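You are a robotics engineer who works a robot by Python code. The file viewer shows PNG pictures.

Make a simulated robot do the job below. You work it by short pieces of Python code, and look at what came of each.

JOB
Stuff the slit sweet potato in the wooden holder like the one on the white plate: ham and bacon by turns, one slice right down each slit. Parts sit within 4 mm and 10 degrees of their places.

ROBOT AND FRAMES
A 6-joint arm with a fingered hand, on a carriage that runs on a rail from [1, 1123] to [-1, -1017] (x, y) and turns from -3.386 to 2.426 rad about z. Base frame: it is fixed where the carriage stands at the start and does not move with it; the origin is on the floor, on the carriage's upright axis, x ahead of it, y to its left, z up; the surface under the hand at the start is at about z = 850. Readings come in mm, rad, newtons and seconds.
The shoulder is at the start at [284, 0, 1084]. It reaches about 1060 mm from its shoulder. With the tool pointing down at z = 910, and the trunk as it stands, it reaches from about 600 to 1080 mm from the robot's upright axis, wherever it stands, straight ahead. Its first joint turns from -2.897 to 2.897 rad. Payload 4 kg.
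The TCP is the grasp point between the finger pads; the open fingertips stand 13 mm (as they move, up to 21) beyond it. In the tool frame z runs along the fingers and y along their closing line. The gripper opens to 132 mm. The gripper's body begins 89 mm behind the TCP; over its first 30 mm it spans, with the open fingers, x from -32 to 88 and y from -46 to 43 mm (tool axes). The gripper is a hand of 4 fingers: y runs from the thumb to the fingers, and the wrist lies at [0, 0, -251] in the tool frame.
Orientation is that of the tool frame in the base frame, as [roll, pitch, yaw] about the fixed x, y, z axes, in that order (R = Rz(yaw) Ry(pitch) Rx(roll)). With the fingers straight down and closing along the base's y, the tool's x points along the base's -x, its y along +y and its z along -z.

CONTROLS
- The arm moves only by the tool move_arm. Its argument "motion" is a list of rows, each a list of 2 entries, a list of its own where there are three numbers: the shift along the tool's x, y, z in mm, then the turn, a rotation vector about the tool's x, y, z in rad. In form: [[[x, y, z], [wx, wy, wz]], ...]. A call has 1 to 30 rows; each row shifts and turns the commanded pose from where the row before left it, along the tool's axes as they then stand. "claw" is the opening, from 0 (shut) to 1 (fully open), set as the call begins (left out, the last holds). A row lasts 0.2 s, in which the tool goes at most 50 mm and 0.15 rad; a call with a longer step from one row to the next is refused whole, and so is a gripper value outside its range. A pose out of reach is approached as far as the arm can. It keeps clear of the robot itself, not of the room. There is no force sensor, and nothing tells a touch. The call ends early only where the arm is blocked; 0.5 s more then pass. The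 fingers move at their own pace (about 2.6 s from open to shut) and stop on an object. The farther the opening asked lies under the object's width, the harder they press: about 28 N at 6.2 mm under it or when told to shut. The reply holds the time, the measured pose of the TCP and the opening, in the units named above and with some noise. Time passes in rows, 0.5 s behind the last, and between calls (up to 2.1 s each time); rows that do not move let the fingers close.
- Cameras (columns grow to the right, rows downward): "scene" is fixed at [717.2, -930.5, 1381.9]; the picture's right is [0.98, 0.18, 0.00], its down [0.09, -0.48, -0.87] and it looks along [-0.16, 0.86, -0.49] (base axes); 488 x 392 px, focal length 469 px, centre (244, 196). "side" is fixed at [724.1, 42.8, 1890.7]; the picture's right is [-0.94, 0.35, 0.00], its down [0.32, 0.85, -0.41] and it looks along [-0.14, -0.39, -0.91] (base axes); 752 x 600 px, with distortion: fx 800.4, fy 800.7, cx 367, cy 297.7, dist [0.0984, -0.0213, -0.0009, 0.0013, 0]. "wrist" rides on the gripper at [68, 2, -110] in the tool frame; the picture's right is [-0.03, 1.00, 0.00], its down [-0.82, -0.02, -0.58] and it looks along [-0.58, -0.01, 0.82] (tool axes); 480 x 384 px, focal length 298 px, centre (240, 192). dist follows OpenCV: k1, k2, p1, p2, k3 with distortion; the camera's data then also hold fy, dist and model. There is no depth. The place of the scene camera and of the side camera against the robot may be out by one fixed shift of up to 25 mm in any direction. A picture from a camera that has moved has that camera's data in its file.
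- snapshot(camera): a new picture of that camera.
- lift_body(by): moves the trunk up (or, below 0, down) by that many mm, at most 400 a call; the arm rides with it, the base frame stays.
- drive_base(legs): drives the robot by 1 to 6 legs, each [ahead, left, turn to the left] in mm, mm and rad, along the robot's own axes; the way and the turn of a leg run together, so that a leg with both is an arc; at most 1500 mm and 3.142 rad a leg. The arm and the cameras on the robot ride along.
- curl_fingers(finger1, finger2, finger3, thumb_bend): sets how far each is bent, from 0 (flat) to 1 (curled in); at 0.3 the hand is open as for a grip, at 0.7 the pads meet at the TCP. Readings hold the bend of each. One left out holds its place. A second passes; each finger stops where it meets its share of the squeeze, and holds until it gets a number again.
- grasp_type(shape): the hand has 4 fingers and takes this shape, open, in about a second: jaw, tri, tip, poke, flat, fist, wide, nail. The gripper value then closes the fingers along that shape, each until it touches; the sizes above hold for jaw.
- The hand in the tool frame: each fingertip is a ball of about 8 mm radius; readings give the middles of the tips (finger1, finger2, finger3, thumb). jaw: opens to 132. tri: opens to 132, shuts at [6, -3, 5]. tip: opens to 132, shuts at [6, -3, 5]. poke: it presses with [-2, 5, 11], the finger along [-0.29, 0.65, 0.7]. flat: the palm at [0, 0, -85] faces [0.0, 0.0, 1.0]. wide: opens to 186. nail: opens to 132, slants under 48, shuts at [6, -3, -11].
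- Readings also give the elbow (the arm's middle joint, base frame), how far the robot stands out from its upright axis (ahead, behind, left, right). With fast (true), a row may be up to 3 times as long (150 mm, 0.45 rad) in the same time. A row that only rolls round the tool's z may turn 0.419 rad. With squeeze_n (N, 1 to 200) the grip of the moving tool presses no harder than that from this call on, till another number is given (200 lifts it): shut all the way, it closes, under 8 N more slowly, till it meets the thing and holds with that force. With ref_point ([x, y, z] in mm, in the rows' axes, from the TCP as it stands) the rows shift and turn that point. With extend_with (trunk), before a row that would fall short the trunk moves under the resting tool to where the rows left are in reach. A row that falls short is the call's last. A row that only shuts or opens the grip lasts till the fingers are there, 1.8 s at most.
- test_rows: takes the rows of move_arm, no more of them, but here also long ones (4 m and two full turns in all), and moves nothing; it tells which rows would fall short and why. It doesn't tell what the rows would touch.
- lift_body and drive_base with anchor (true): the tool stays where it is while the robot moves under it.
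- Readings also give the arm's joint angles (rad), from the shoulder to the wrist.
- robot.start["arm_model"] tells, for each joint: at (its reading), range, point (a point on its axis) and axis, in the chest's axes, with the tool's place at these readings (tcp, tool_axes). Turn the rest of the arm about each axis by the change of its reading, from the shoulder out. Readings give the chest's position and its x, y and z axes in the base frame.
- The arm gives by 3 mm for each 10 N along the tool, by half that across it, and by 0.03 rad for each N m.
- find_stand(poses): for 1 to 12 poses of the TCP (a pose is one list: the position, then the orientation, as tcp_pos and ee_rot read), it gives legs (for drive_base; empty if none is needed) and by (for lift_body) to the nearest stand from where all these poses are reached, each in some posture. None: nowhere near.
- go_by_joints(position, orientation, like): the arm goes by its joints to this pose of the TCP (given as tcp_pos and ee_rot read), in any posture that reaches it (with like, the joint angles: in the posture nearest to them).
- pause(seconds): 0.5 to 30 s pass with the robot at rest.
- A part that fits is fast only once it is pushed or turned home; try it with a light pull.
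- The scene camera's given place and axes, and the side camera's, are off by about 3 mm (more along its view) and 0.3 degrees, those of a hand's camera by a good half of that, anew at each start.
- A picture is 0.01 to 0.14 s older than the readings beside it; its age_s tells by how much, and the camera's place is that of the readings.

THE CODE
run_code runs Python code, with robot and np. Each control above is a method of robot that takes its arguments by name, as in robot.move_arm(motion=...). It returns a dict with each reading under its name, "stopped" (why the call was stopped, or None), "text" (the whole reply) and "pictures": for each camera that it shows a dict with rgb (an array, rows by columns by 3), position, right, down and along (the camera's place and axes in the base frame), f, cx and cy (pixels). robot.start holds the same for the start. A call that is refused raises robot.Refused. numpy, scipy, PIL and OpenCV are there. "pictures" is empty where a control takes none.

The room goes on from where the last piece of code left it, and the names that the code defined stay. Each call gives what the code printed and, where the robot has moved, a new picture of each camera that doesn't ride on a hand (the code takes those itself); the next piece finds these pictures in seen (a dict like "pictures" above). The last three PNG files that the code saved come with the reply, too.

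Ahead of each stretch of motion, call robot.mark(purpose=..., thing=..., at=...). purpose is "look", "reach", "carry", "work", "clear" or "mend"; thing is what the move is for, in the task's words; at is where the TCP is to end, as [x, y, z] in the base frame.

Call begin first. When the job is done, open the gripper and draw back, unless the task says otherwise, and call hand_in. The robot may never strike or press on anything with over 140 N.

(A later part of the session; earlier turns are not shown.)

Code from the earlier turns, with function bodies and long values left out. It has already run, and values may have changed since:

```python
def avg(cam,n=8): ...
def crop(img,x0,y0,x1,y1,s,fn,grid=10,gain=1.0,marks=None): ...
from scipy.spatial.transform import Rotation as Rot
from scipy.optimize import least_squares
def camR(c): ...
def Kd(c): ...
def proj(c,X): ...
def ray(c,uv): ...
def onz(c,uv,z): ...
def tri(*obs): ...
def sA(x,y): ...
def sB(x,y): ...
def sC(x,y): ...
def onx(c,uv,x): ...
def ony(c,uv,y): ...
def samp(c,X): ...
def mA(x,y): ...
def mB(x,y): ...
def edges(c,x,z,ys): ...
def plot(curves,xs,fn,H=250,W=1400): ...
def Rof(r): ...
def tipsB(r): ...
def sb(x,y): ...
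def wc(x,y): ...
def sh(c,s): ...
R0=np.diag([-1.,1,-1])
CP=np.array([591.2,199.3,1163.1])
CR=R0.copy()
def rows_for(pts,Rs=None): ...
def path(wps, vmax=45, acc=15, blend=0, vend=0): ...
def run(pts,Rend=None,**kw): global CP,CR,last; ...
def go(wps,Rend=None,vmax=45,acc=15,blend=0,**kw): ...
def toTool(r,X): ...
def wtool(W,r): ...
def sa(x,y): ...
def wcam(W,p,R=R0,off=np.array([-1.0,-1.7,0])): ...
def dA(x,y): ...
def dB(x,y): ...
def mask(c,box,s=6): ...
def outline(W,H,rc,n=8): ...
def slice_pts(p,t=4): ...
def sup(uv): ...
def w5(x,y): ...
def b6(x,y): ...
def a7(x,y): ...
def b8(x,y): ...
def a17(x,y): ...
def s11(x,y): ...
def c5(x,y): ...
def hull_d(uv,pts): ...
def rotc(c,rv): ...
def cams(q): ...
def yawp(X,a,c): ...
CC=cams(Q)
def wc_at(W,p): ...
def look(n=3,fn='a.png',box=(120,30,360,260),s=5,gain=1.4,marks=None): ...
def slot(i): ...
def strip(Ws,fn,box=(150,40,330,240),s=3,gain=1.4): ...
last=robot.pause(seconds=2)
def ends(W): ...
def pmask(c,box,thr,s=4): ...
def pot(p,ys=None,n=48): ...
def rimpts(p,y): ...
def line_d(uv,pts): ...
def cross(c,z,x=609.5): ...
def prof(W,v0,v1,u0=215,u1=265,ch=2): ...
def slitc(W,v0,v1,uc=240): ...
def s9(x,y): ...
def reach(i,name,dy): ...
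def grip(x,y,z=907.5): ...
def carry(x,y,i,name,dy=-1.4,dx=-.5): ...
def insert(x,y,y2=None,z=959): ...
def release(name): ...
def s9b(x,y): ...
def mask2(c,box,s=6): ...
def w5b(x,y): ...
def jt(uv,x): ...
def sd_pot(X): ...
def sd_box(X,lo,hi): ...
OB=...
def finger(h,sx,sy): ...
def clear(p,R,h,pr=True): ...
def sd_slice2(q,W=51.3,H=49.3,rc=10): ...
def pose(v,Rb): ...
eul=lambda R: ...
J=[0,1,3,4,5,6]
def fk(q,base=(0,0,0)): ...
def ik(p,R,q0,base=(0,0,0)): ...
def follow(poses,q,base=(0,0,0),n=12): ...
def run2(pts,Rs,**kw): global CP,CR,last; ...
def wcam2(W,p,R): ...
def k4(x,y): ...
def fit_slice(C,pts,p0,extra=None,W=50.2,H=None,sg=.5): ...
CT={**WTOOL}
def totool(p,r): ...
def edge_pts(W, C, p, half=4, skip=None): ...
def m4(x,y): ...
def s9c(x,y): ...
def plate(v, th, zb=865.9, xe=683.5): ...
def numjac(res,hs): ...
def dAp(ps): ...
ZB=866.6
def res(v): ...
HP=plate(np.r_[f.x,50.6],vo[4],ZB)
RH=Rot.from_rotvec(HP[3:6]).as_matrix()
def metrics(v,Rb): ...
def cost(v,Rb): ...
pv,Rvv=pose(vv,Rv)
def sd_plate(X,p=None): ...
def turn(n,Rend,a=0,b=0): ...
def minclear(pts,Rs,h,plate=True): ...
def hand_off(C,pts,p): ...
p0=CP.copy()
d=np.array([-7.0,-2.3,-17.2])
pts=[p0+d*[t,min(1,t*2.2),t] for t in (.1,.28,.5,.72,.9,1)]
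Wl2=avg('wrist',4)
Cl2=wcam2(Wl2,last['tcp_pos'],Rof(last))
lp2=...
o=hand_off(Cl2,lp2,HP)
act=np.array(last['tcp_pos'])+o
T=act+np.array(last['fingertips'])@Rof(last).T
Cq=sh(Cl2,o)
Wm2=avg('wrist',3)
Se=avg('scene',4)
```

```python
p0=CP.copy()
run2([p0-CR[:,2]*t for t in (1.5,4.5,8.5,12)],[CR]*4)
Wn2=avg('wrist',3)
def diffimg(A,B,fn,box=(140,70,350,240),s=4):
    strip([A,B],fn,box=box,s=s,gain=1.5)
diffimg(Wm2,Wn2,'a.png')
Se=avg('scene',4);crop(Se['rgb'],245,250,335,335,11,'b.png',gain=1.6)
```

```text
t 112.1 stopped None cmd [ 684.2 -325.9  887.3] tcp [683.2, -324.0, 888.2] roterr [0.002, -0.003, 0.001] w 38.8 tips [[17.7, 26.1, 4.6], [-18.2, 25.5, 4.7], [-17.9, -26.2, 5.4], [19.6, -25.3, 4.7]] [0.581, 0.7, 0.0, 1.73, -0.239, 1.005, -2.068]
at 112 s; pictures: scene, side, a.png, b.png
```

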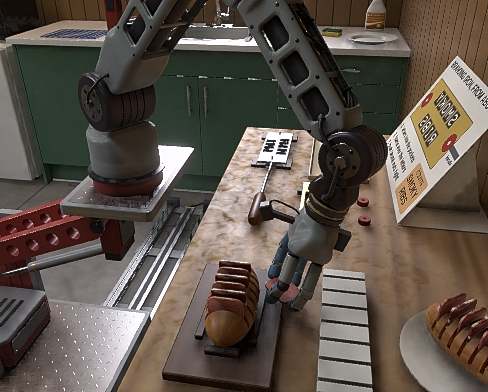

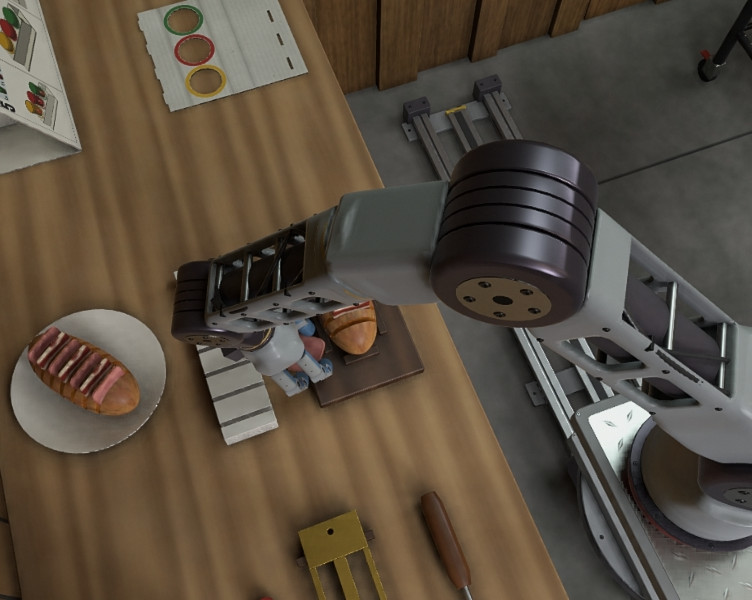

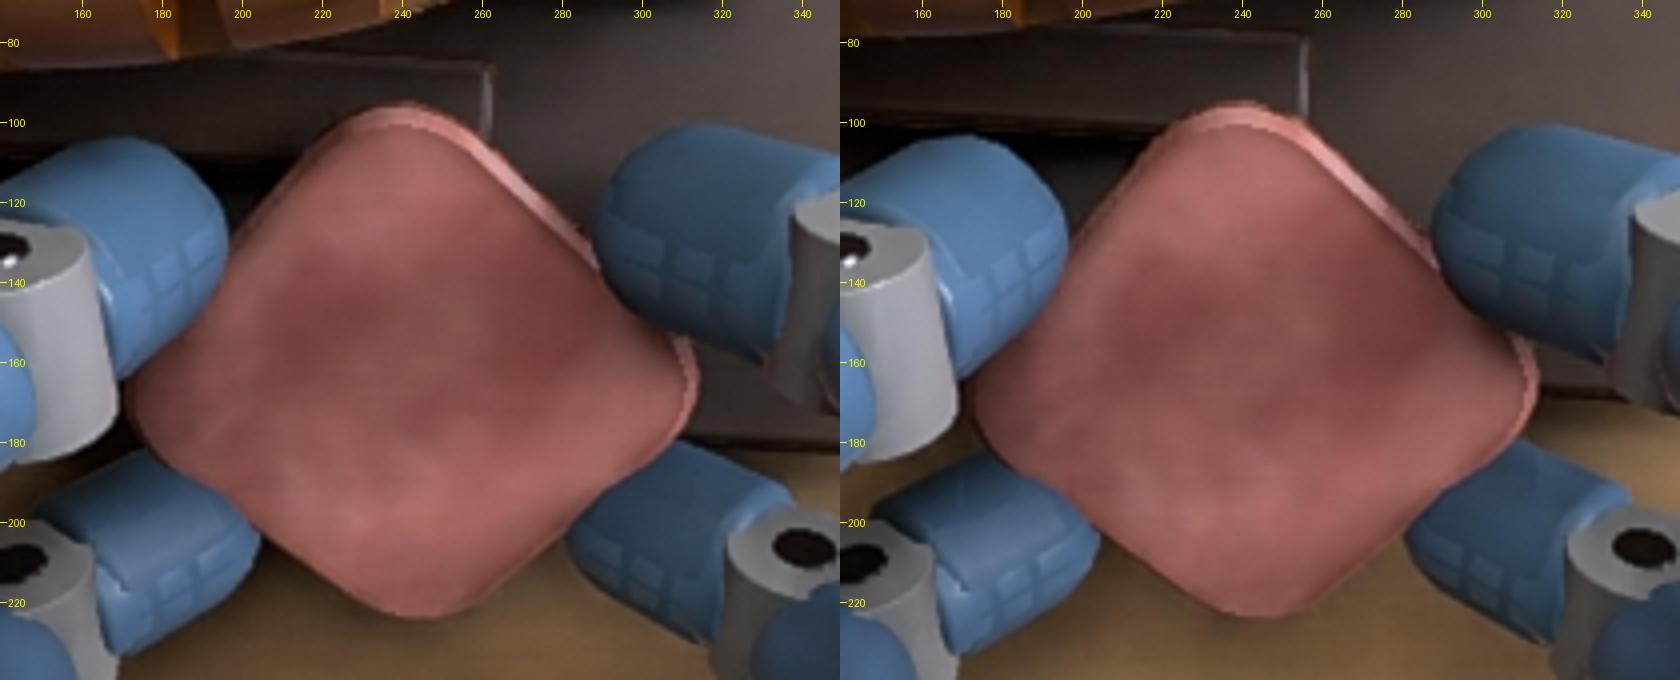

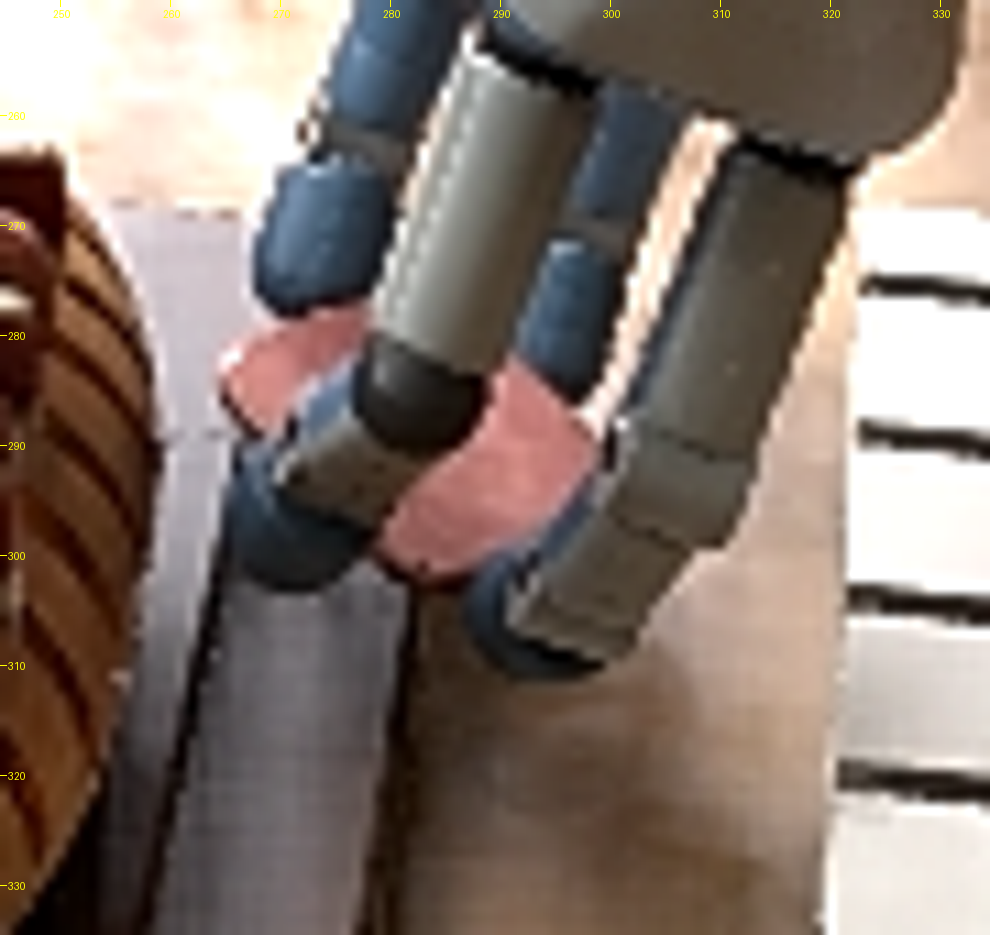

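```python
def n4(x,y): return (140+(x-840)/4-.5,70+y/4-.5)
ip=[n4(*p) for p in [(1245,100),(1280,106),(1320,134),(1385,190),(1535,360),(1539,392),(1528,425),(1385,530),(1320,590),(1260,619),(1210,610),(1140,563),(985,445),(966,410),(970,370),(1110,200),(1165,135),(1205,109)]]
pt0=totool(np.r_[HP[:3]+CP-pv,HP[3:]],dict(tcp_pos=CP.tolist(),ee_rot=eul(CR)));pt0[:3]=[0,0,4]
pin=fit_slice(CT,ip,pt0,extra=lambda p,X:np.r_[(p[6]-50.6)/.2,Rot.from_matrix(Rot.from_rotvec(pt0[3:6]).as_matrix().T@Rot.from_rotvec(p[3:6]).as_matrix()).as_rotvec()[:2]/.05])
Rin=Rot.from_rotvec(pin[3:6]).as_matrix();print(np.round(pin,2).tolist(),np.round(Rin,3).tolist());print((np.array(last['fingertips'])-pin[:3])@Rin)
az=np.arctan2(Rin[1,0],-Rin[0,0]);psi=-np.pi/2-az;print(np.degrees(az),np.degrees(psi))
Rp=Rot.from_rotvec([0,0,psi]).as_matrix()@R0
pp=np.array([779.7,-259.3,893.6]);pp[:2]-=(Rp@pin[:3])[:2]
pts=path([[700,-318,915],[pp[0],pp[1],915],pp],vmax=6.2,acc=2,blend=[18,14]);n=len(pts)
fr=np.clip((np.arange(1,n+1)-2)/(n-5),0,1);fr=.6*fr+.4*(3*fr**2-2*fr**3)
rv=Rot.from_matrix(CR.T@Rp).as_rotvec();Rs=[CR@Rot.from_rotvec(rv*t).as_matrix() for t in fr];print(n,np.diff(fr).max()*np.linalg.norm(rv))
print(minclear(pts,Rs,26,False));Xin=slice_pts(pin)
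print([round(min(float(f(p+Xin@R.T).min()) for f in OB.values()),1) for p,R in zip(pts,Rs)])
print([round(np.degrees(np.arccos(-R[2,2]))) for R in Rs])
print(robot.test_rows(motion=rows_for(pts,Rs)[0])['text'])
R180=Rot.from_rotvec([0,0,np.pi]).as_matrix()@R0
Rk=Rot.from_rotvec([-np.pi/4,0,0]).as_matrix()@R180;print(np.round(Rk,2).tolist())
q=np.array(last['joint angles'])[J]
q=follow([(CP,CR),(pp,Rp),(pp+[0,20,30],Rp),(np.array([780,-235,885]),Rk),(np.array([780,-260,960]),Rk),(np.array([610,-326,1000]),R180)],q)
```

```text
rms 1.3232402996167896
[0.46, 0.34, 4.28, 1.2, 2.91, 0.03, 50.43, 50.2, 10.0] [[-0.709, 0.705, 0.004], [0.705, 0.709, 0.021], [0.012, 0.018, -1.0]]
[[  5.9  30.4   0.3]
 [ 31.    4.7   0. ]
 [ -5.7 -31.7  -1.7]
 [-31.6  -4.7  -0.9]]
44.842230490989834 -134.84223049098983
27 0.13296339382511457
[10.4, 13.4, 16.2, 17.6, 19.8, 22.5, 19.8, 17.7, 16.3, 16.0, 16.1, 16.4, 16.8, 17.2, 17.7, 18.3, 18.9, 19.5, 20.2, 20.8, 21.2, 20.1, 16.5, 11.2, 6.0, 2.7, 1.4]
[10.6, 12.2, 15.5, 19.8, 25.0, 24.2, 23.7, 23.4, 22.9, 22.6, 22.7, 23.2, 23.9, 24.6, 25.0, 25.3, 25.7, 26.2, 26.6, 27.1, 27.5, 26.3, 22.6, 17.2, 12.1, 8.8, 7.5]
[20, 20, 20, 19, 19, 18, 18, 17, 16, 15, 14, 13, 12, 11, 10, 8, 7, 6, 5, 4, 3, 2, 1, 0, 0, 0, 0]
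every row is in reach
fingertips at the last pose, as now bent (base frame): [[810.0, -263.0, 888.0], [784.0, -289.0, 888.0], [747.0, -252.0, 888.0], [774.0, -226.0, 888.0]]
[[1.0, -0.0, 0.0], [-0.0, -0.71, -0.71], [0.0, 0.71, -0.71]]
[0.48, 0.63, 1.8, -0.0, 0.71, 0.3] min [0.48, 0.63, 1.68, -0.19, 0.71, -1.88] max [0.58, 0.71, 1.8, 0.04, 1.03, 0.3] wrist [ 779.1 -259.4 1144.9] elbow [ 534.2 -131.2 1402.9]
[0.45, 0.57, 1.81, -0.0, 0.76, 0.33] min [0.45, 0.57, 1.8, -0.0, 0.72, 0.3] max [0.48, 0.62, 1.81, -0.0, 0.76, 0.33] wrist [ 779.1 -239.4 1174.9] elbow [ 519.8 -114.2 1419.9]
[0.11, 0.69, 2.0, -1.25, 0.83, 2.53] min [0.11, 0.53, 1.86, -1.25, 0.51, 0.49] max [0.43, 0.69, 2.03, -0.08, 0.83, 2.53] wrist [ 780.   -57.3 1062.7] elbow [ 583.4  -34.7 1384.9]
[0.16, 0.55, 1.99, -1.16, 0.87, 2.31] min [0.12, 0.55, 1.99, -1.24, 0.83, 2.31] max [0.16, 0.68, 2.0, -1.16, 0.87, 2.51] wrist [ 780.   -82.3 1137.7] elbow [ 536.7  -42.1 1424.3]
[0.78, 0.29, 2.04, -0.0, 0.82, 0.79] min [0.21, 0.28, 2.02, -1.1, 0.63, 0.79] max [0.78, 0.5, 2.09, -0.0, 0.82, 2.23] wrist [ 610.  -326.  1251.3] elbow [ 396.5 -112.7 1479.1]
at 112 s; pictures: scene, side
```

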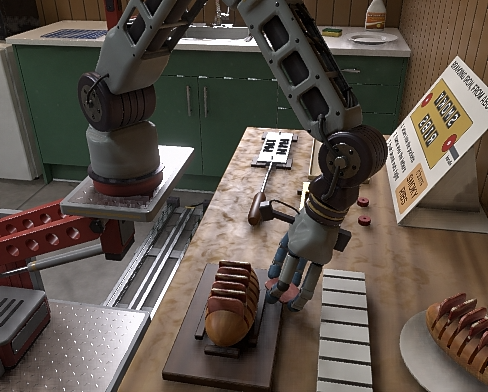

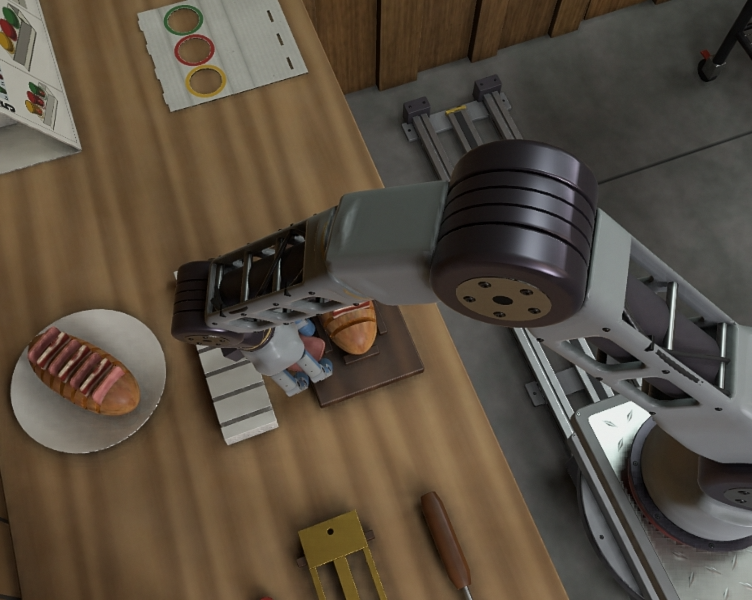

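```python
robot.mark(purpose='mend',thing='fallen ham slice',at=np.round(pp,1).tolist())
run2(pts,Rs)
Wq=avg('wrist',3);Cq=wcam2(Wq,last['tcp_pos'],Rof(last));rq=last
RK=np.array([[745,-250.1,879.2],[814.3,-250.2,879.2]]+[[x,-270.05-36*i+s*3.15,879.2] for x in(745,814.3) for i in range(3) for s in(-1,1)])
crop(Wq['rgb'],60,20,420,300,3,'a.png',grid=20,gain=1.3,marks=np.vstack([proj(CT,Xin),proj(Cq,RK)]))
Se=avg('scene',4);crop(Se['rgb'],300,220,390,310,11,'b.png',gain=1.3)
```

```text
t 117.8 stopped None cmd [ 779.1 -259.4  893.6] tcp [778.0, -259.0, 892.6] roterr [-0.001, -0.0, 0.002] w 37.9 tips [[17.7, 26.1, 4.6], [-18.2, 25.5, 4.7], [-17.9, -26.2, 5.4], [18.2, -26.2, 5.5]] [0.482, 0.63, 0.0, 1.799, -0.002, 0.71, 0.304]
at 118 s; pictures: scene, side, a.png, b.png
```

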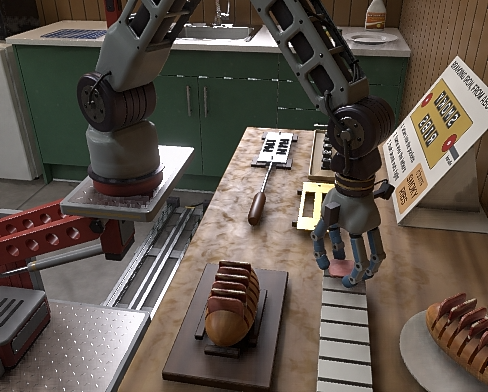

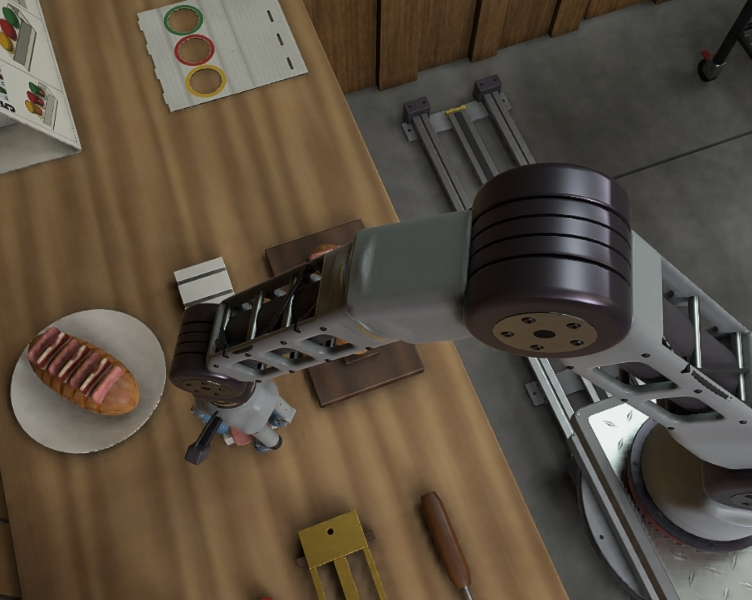

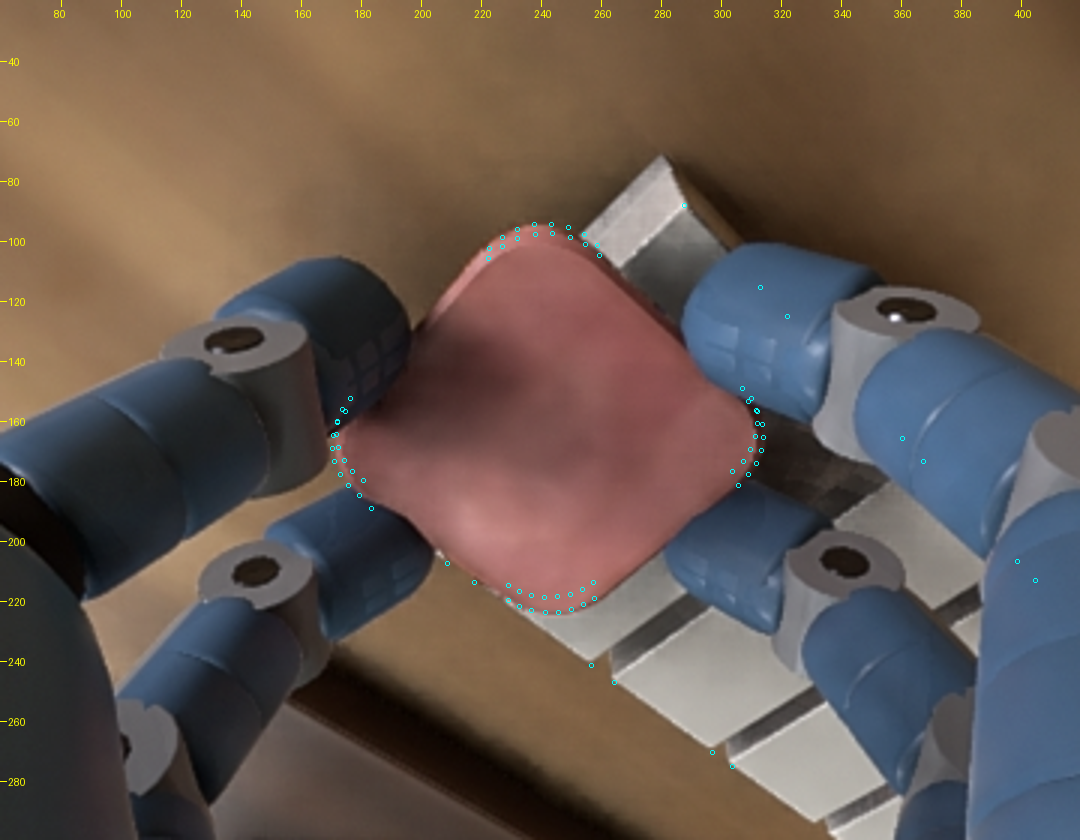

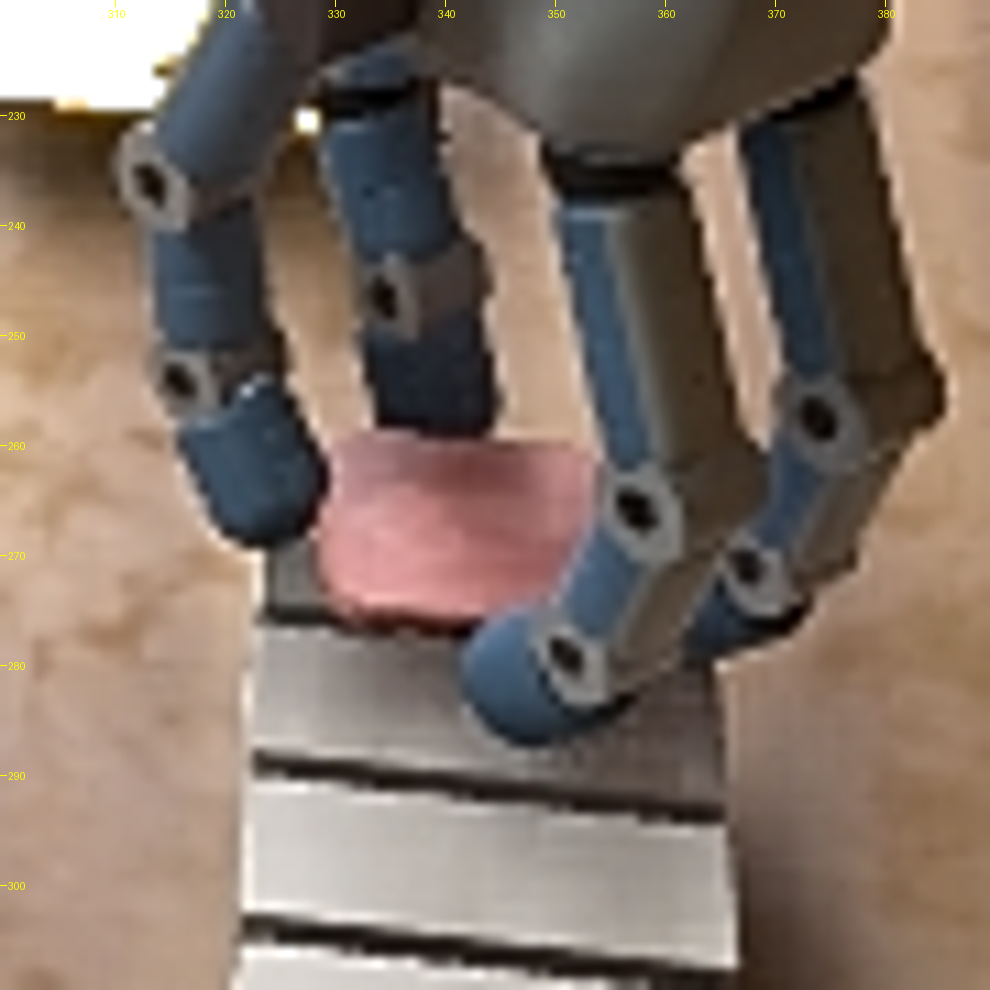

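```python
run2([CP.copy()]*2+path([CP+[0,0,24]],vmax=10,acc=4),[CR]*(2+len(path([CP+[0,0,24]],vmax=10,acc=4))),claw=56/132)
Wr=avg('wrist',4);Cr=wcam2(Wr,last['tcp_pos'],Rof(last));rr=last
crop(Wr['rgb'],90,20,400,270,4,'a.png',grid=20,gain=1.3,marks=proj(Cr,RK))
Se=avg('scene',6);crop(Se['rgb'],300,220,390,310,11,'b.png',gain=1.2)
```

```text
t 120.5 stopped None cmd [ 779.1 -259.4  917.6] tcp [779.3, -257.8, 918.6] roterr [-0.001, -0.0, 0.002] w 56.5 tips [[17.5, 35.5, 4.6], [-17.9, 35.9, 4.6], [-18.3, -36.3, 5.0], [18.9, -36.3, 4.8]] [0.48, 0.592, 0.0, 1.791, 0.0, 0.759, 0.305]
at 121 s; pictures: scene, side, a.png, b.png
```

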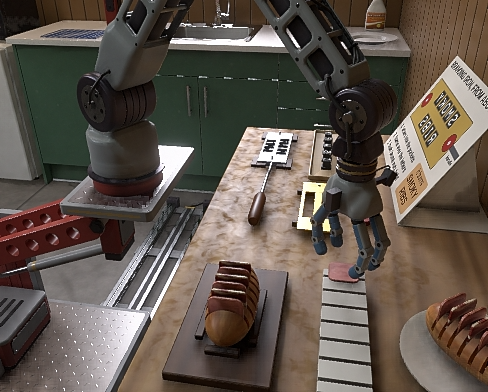

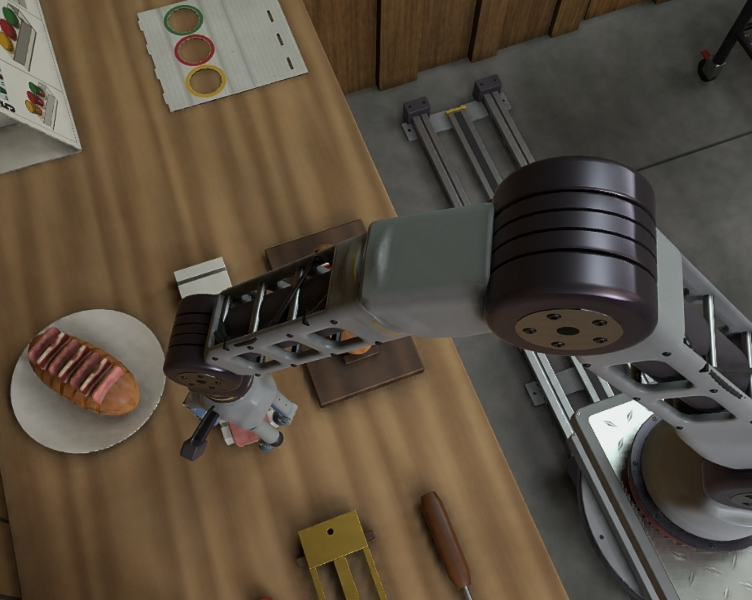

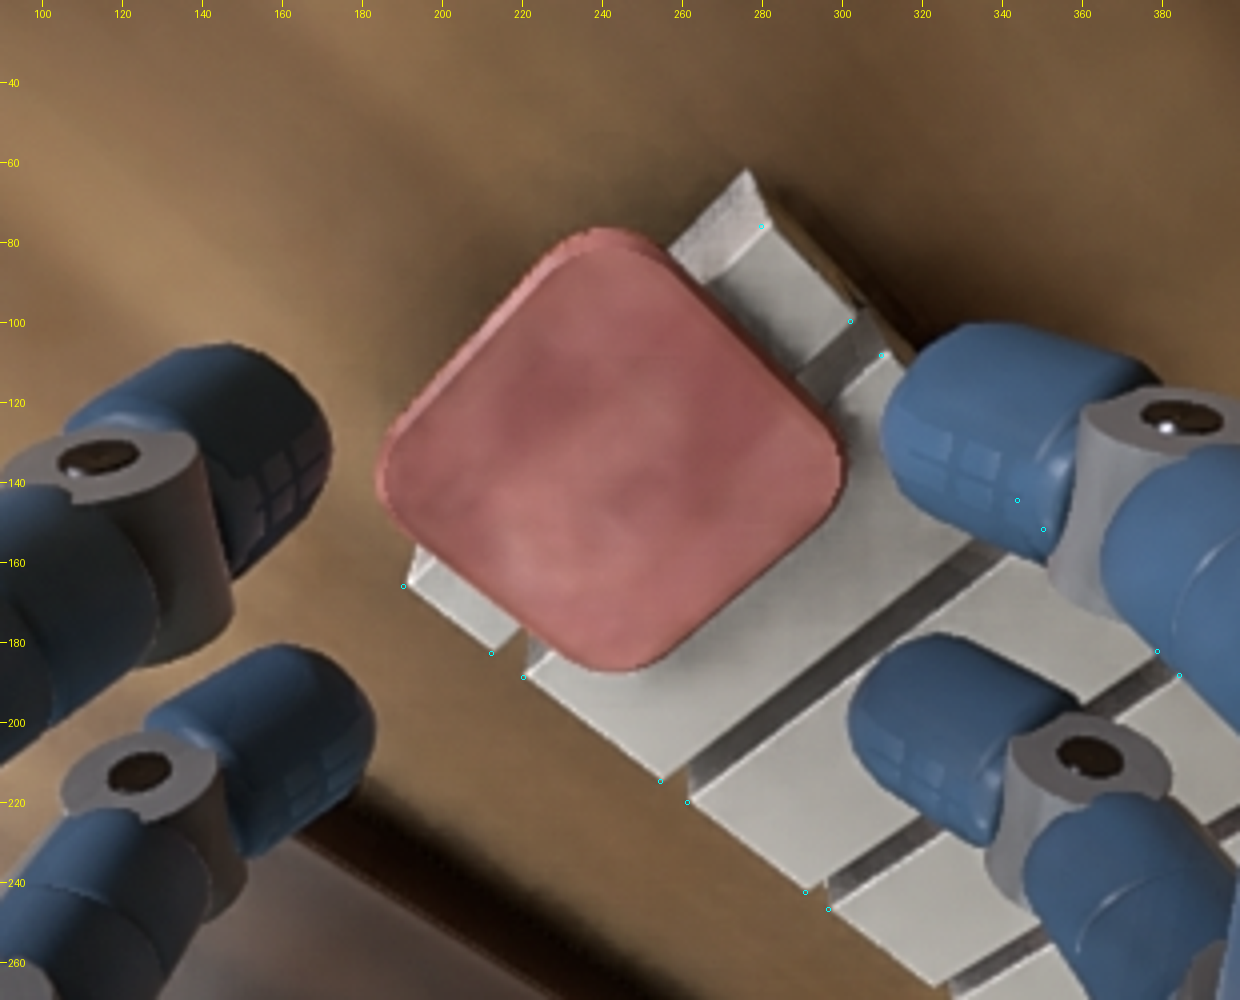

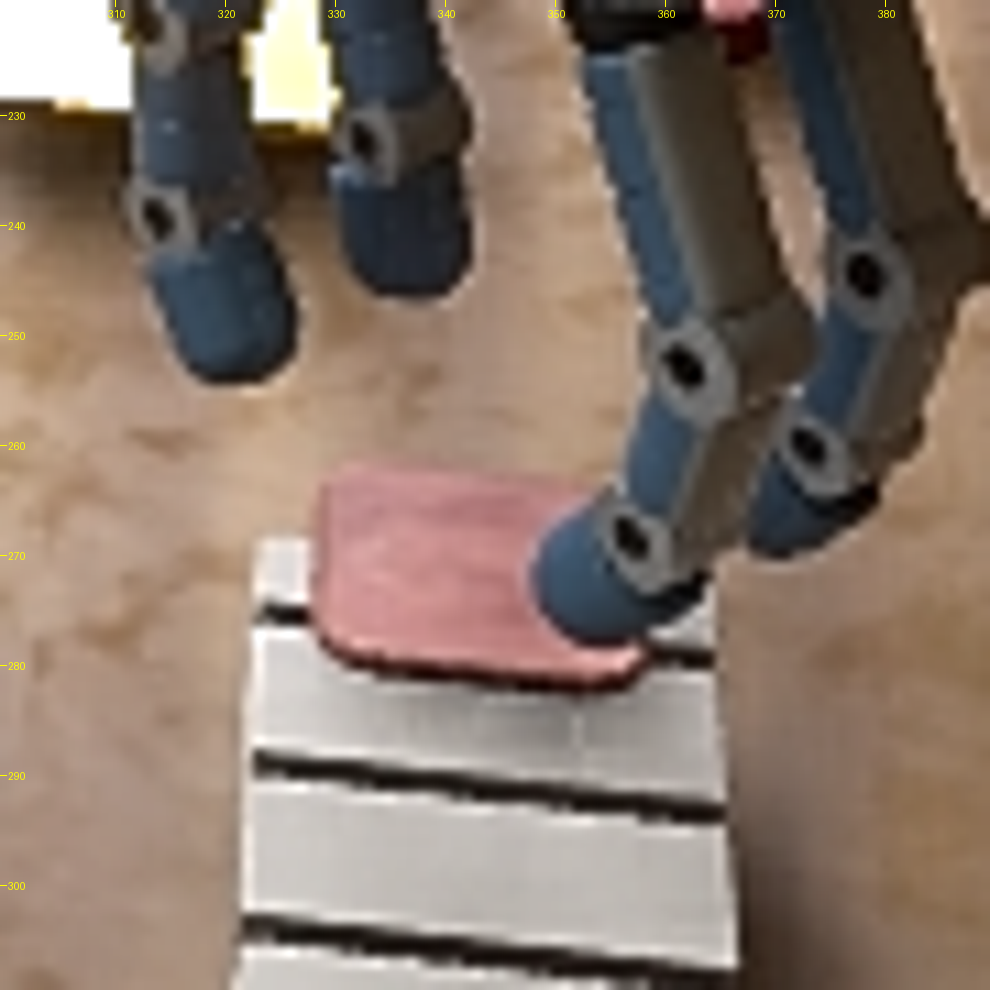

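```python
def pnp_off(C,X,uv,sg=1.5):
    f=least_squares(lambda o:np.r_[(proj(sh(C,o),X)-uv).ravel()/.6,o/sg],np.zeros(3));print('pnp',f.x,np.abs(f.fun).mean().round(2));return f.x
o=pnp_off(Cr,np.array([[745,-250.1,879.2],[814.3,-250.2,879.2],[745,-266.9,879.2],[745,-273.2,879.2],[745,-302.9,879.2],[745,-309.2,879.2],[745,-338.9,879.2],[814.3,-267,879.2],[814.3,-273.3,879.2]]),np.array([k4(*p) for p in [(407,582),(771,221),(497,650),(527,674),(664,779),(691,801),(809,890),(858,317),(890,352)]]))
Cr2=sh(Cr,o)
rp=[k4(*p) for p in [(605,226),(645,233),(690,268),(760,340),(830,412),(848,460),(835,503),(780,555),(720,610),(665,657),(615,673),(565,660),(490,605),(410,545),(382,510),(376,470),(392,428),(460,345),(530,265),(565,236)]]
def flat(v): return np.r_[v[0],v[1],881.2,0,0,v[2],50.5,50.2,10]
res=lambda v:hull_d(proj(Cr2,slice_pts(flat(v))),rp)
f=least_squares(res,[778,-259,-np.pi/2],jac=numjac(res,[.05,.05,.002]),x_scale='jac');HP=flat(f.x);print(HP[:3],np.degrees(HP[5]),np.round(f.fun,1))
RH=Rot.from_rotvec(HP[3:6]).as_matrix()
yaw=HP[5]+np.pi/2;Qz=Rot.from_rotvec([0,0,yaw]).as_matrix();Rk2=Qz@Rk;H_=19
ey=Qz@[0,1,0];ez=np.array([0,0,1.])
edge=HP[:3]+ey*25.25-[0,0,2];piv=HP[:3]-ey*25.25-[0,0,2];print('edge',edge)
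def tcp_for_ball(B,h=H_): return B-Rk2@[0,-h,5]
B0=edge-ey*6+ez*(-10.3)
for B in (B0+ey*22,B0):
    OB['plate']=sd_plate;print(tcp_for_ball(B));clear(tcp_for_ball(B),Rk2,H_);OB.pop('plate')
```

```text
pnp [-1.   0.  -0.2] 0.33
[ 778.3 -258.5  881.2] -88.9824372955684 [ 0.5 -0.5 -1.5 -0.8 -0.4  0.1  0.4  0.4 -0.1  0.1  0.3 -0.9 -1.2 -1.4 -0.2  0.4  0.3 -0.3 -0.2  0.4]
edge [ 777.8 -233.3  879.2]
[ 777.7 -227.2  885.9]
f1 tip [ 796.  -243.8  895.8] in slice [-14.4  18.   14.6] {'plate': 4.6}
f2 tip [ 760.  -244.5  895.8] in slice [-14.4 -18.   14.6] {'plate': 4.6}
f3 tip [ 759.6 -217.6  868.9] in slice [-41.2 -18.  -12.3] {}
th tip [ 795.6 -217.   868.9] in slice [-41.2  18.  -12.3] {}
[ 778.1 -249.2  885.9]
f1 tip [ 796.4 -265.8  895.8] in slice [ 7.6 18.  14.6] {'plate': 4.6}
f2 tip [ 760.4 -266.5  895.8] in slice [  7.6 -18.   14.6] {'plate': 4.6}
f3 tip [ 760.  -239.6  868.9] in slice [-19.2 -18.  -12.3] {'rack': 2.4, 'plate': 1.5}
th tip [ 796.  -239.   868.9] in slice [-19.2  18.  -12.3] {'rack': 3.0, 'plate': 1.5}
at 121 s; pictures: none, as the robot has not moved
```

```python
pa=tcp_for_ball(B0+ey*17)
pts=path([[779,-228,925],[778,-210,890],pa],vmax=9,acc=3,blend=[20,14]);Rs=turn(len(pts),Rk2,0,2)
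print(minclear(pts,Rs,36),minclear(pts,Rs,19))
t=robot.test_rows(motion=rows_for(pts,Rs)[0]);print(t['text'])
```

```text
rows 12 max turn 0.135
[22.6, 21.8, 22.6, 24.4, 26.3, 28.4, 20.7, 10.8, 2.2, -0.9, -1.8, -2.1] [20.7, 20.7, 22.1, 21.5, 20.0, 18.5, 18.4, 13.2, 7.0, 5.8, 4.9, 4.6]
every row is in reach
fingertips at the last pose, as now bent (base frame): [[796.0, -259.0, 908.0], [760.0, -260.0, 908.0], [759.0, -209.0, 857.0], [795.0, -208.0, 857.0]]
at 121 s; pictures: scene, side
```

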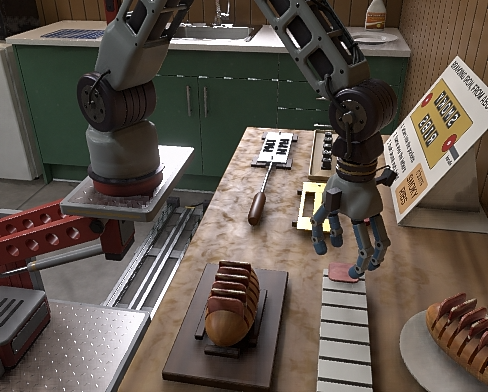

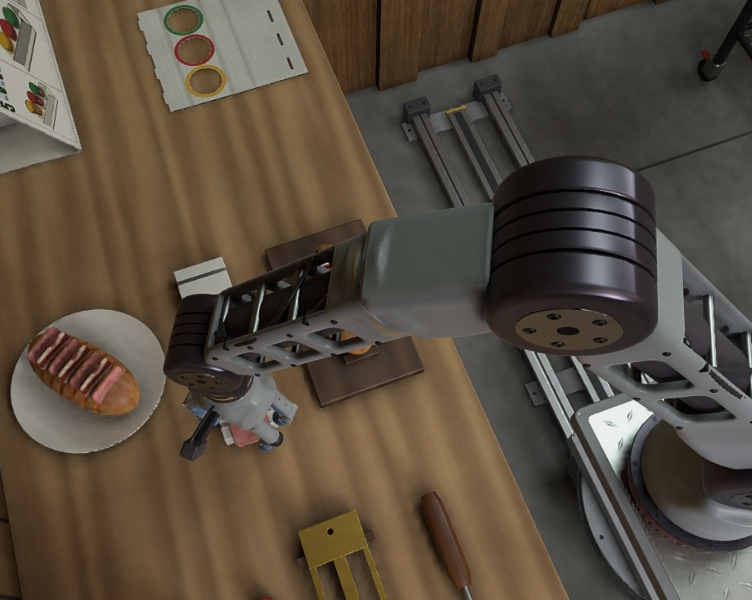

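```python
robot.mark(purpose='reach',thing='fallen ham slice',at=np.round(tcp_for_ball(B0),1).tolist())
run2(pts,Rs,claw=22/132,squeeze_n=10)
Ws=avg('wrist',4);Cs=wcam2(Ws,last['tcp_pos'],Rof(last));rs=last
crop(Ws['rgb'],130,20,440,270,4,'a.png',grid=20,gain=1.4,marks=np.vstack([proj(Cs,RK),proj(Cs,slice_pts(HP))]))
Se=avg('scene',4);crop(Se['rgb'],300,220,390,310,11,'b.png',gain=1.2)
```

```text
t 123.3 stopped None cmd [ 777.8 -232.2  885.9] tcp [776.3, -230.6, 884.9] roterr [0.002, 0.001, -0.002] w 21.7 tips [[18.3, 18.9, 5.4], [-18.2, 19.4, 5.4], [-17.7, -18.4, 5.3], [18.5, -19.5, 5.2]] [0.108, 0.684, 0.0, 2.026, -1.272, 0.822, 2.534]
at 123 s; pictures: scene, side, a.png, b.png
```

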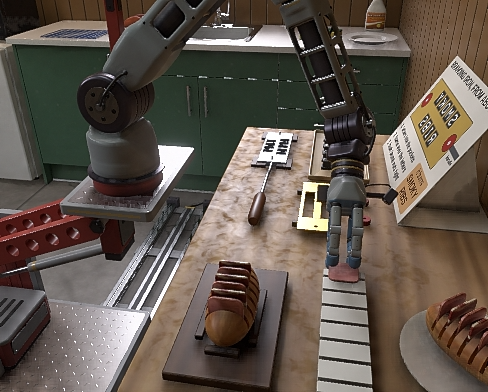

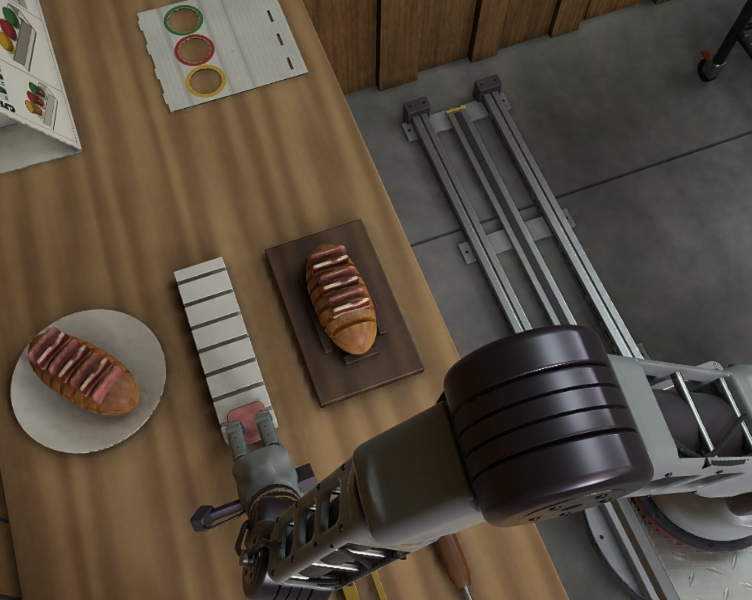

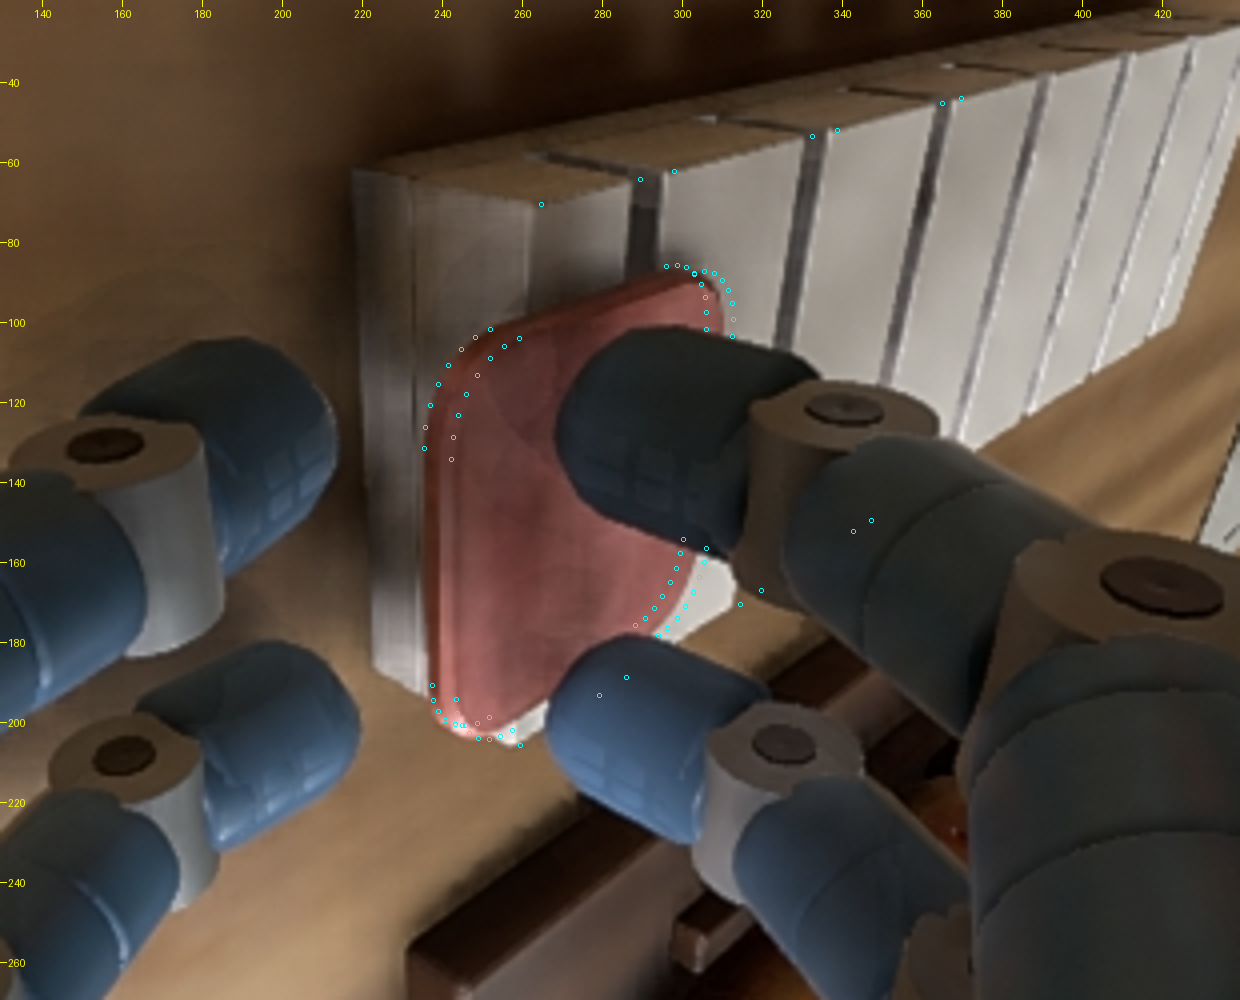

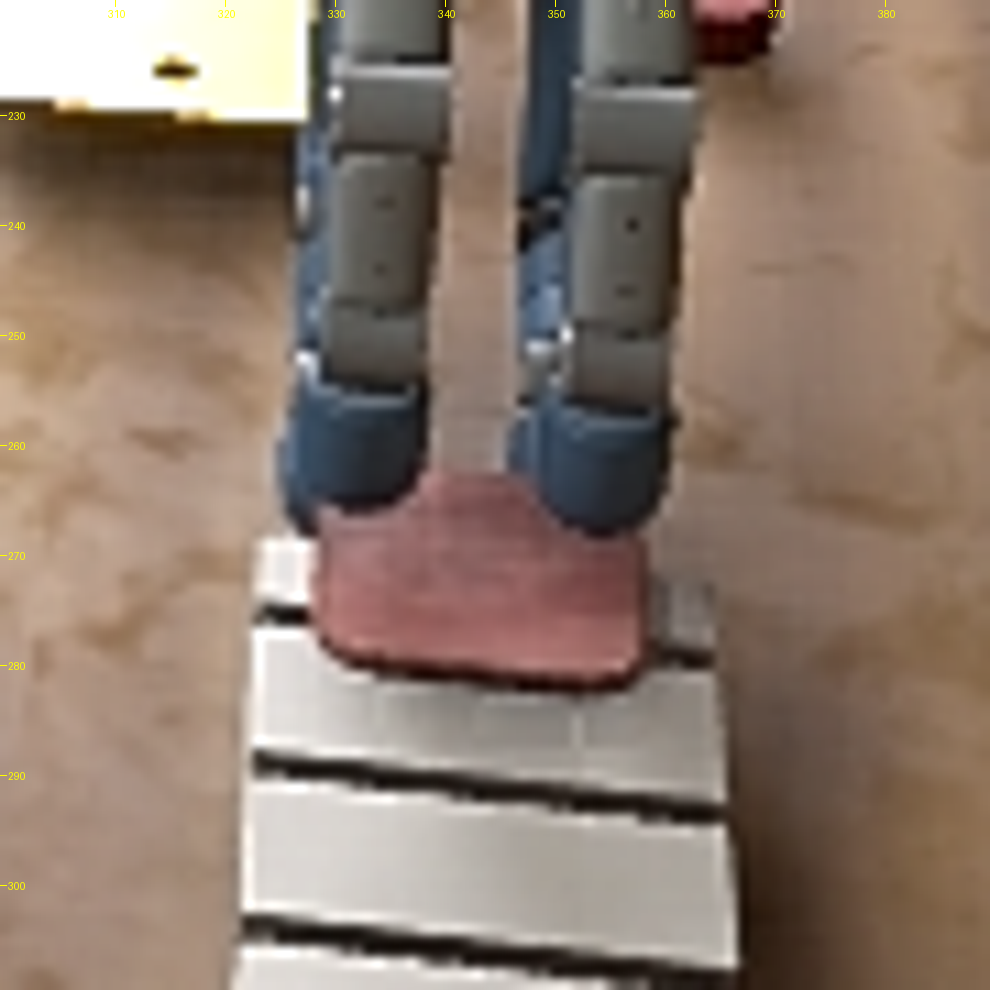

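```python
def s4(x,y): return (130+x/4-.5,20+y/4-.5)
Xr=np.array([[814.3,-250.2,879.2],[814.3,-267,879.2],[814.3,-273.3,879.2],[814.3,-303,879.2],[814.3,-309.3,879.2],[814.3,-339,879.2],[814.3,-345.3,879.2],[745,-250.1,879.2],[814.3,-250.2,851],[745,-250.1,851]])
uv=np.array([s4(*p) for p in [(529,205),(630,180),(664,171),(804,137),(829,130),(934,104),(953,99),(515,745),(352,170),(374,667)]])
o=pnp_off(Cs,Xr,uv);act=np.array(last['tcp_pos'])+o;print(act,CP,np.round(proj(sh(Cs,o),Xr)-uv,1))
sp_=[s4(*p) for p in [(680,264),(600,291),(500,327),(450,362),(426,425),(426,550),(428,680),(445,722),(485,737),(530,712),(680,595),(722,320),(710,280)]]
o2=hand_off(Cs,sp_,HP);print(np.array(last['tcp_pos'])+o2)
D6=avg('side',10);S6=avg('scene',10)
crop(D6['rgb'],295,235,385,360,9,'a.png',gain=1.5)
crop(S6['rgb'],195,250,270,350,10,'b.png',gain=1.6)
```

```text
pnp [ 0.2 -0.4  1. ] 0.39
[ 776.5 -231.   885.9] [ 777.8 -232.2  885.9] [[ 0.5  0.1]
 [ 0.3  0.1]
 [ 0.3  0.2]
 [-0.1  0.1]
 [-0.   0.2]
 [ 0.1  0.1]
 [ 0.2  0.1]
 [-0.5 -0.1]
 [-0.6 -0.5]
 [-0.2 -0.4]]
off [0.9 1.1 1.8] spin 0.014 rms 0.67
[ 777.2 -229.5  886.7]
at 123 s; pictures: a.png, b.png
```

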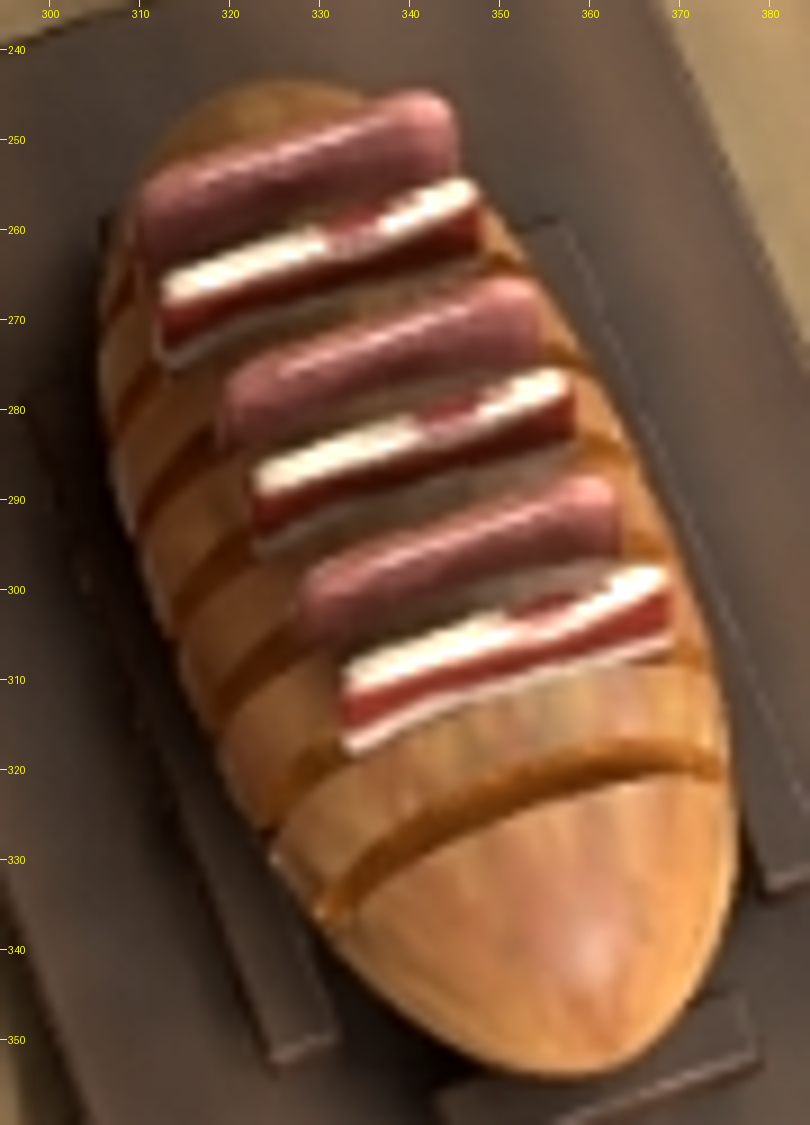

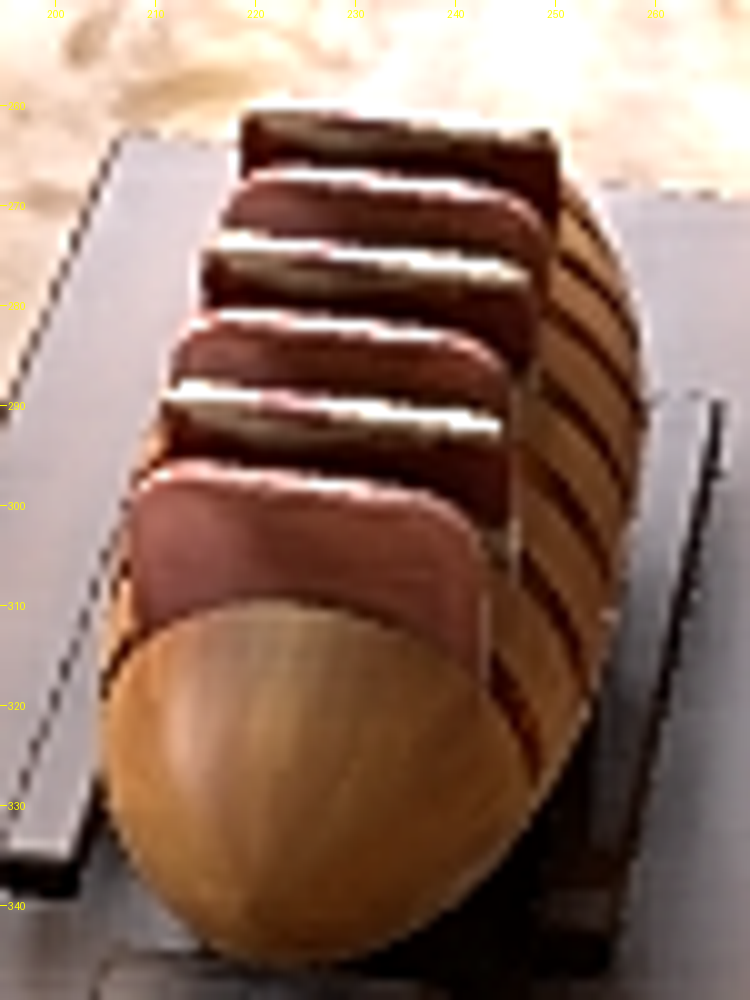

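```python
cor=np.array([.6,-.9,-.3])
def ball(th): s=44.5-8*th;return piv+s*(np.cos(th)*ey+np.sin(th)*ez)+8*(np.sin(th)*ey-np.cos(th)*ez)
Bs=[B0+ey*14,B0+ey*8.5,B0+ey*3.5,B0+ey*.5,ball(0)]+[ball(np.radians(t)) for t in (4,9,14.5,20,25.5,29.5,32)]
pts=[tcp_for_ball(B)+cor for B in Bs];print(np.array(pts),minclear([p-cor for p in pts],[Rk2]*len(pts),19,False))
robot.mark(purpose='mend',thing='fallen ham slice',at=np.round(pts[-1],1).tolist())
run2(pts,[Rk2]*len(pts))
Wt=avg('wrist',4);Ct=wcam2(Wt,last['tcp_pos'],Rof(last))
crop(Wt['rgb'],130,20,440,270,4,'a.png',grid=20,gain=1.6,marks=proj(Ct,RK))
Se=avg('scene',4);crop(Se['rgb'],300,220,390,310,11,'b.png',gain=1.2)
```

```text
[[ 778.5 -236.1  885.6]
 [ 778.6 -241.6  885.6]
 [ 778.7 -246.6  885.6]
 [ 778.7 -249.6  885.6]
 [ 778.7 -250.1  887.9]
 [ 778.7 -250.2  891. ]
 [ 778.7 -250.6  894.7]
 [ 778.8 -251.5  898.8]
 [ 778.8 -252.7  902.6]
 [ 778.8 -254.2  906.3]
 [ 778.8 -255.5  908.8]
 [ 778.8 -256.4  910.3]] [8.6, 8.6, 5.9, 2.9, 2.4, 2.3, 1.9, 1.5, 2.3, 4.2, 5.8, 7.0]
t 126.1 stopped None cmd [ 778.8 -256.4  910.3] tcp [779.4, -254.7, 909.8] roterr [0.002, 0.001, -0.002] w 21.7 tips [[18.3, 18.9, 5.4], [-18.2, 19.4, 5.4], [-17.7, -18.4, 5.3], [18.5, -19.5, 5.2]] [0.157, 0.641, 0.0, 2.011, -1.258, 0.819, 2.45]
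at 126 s; pictures: scene, side, a.png, b.png
```

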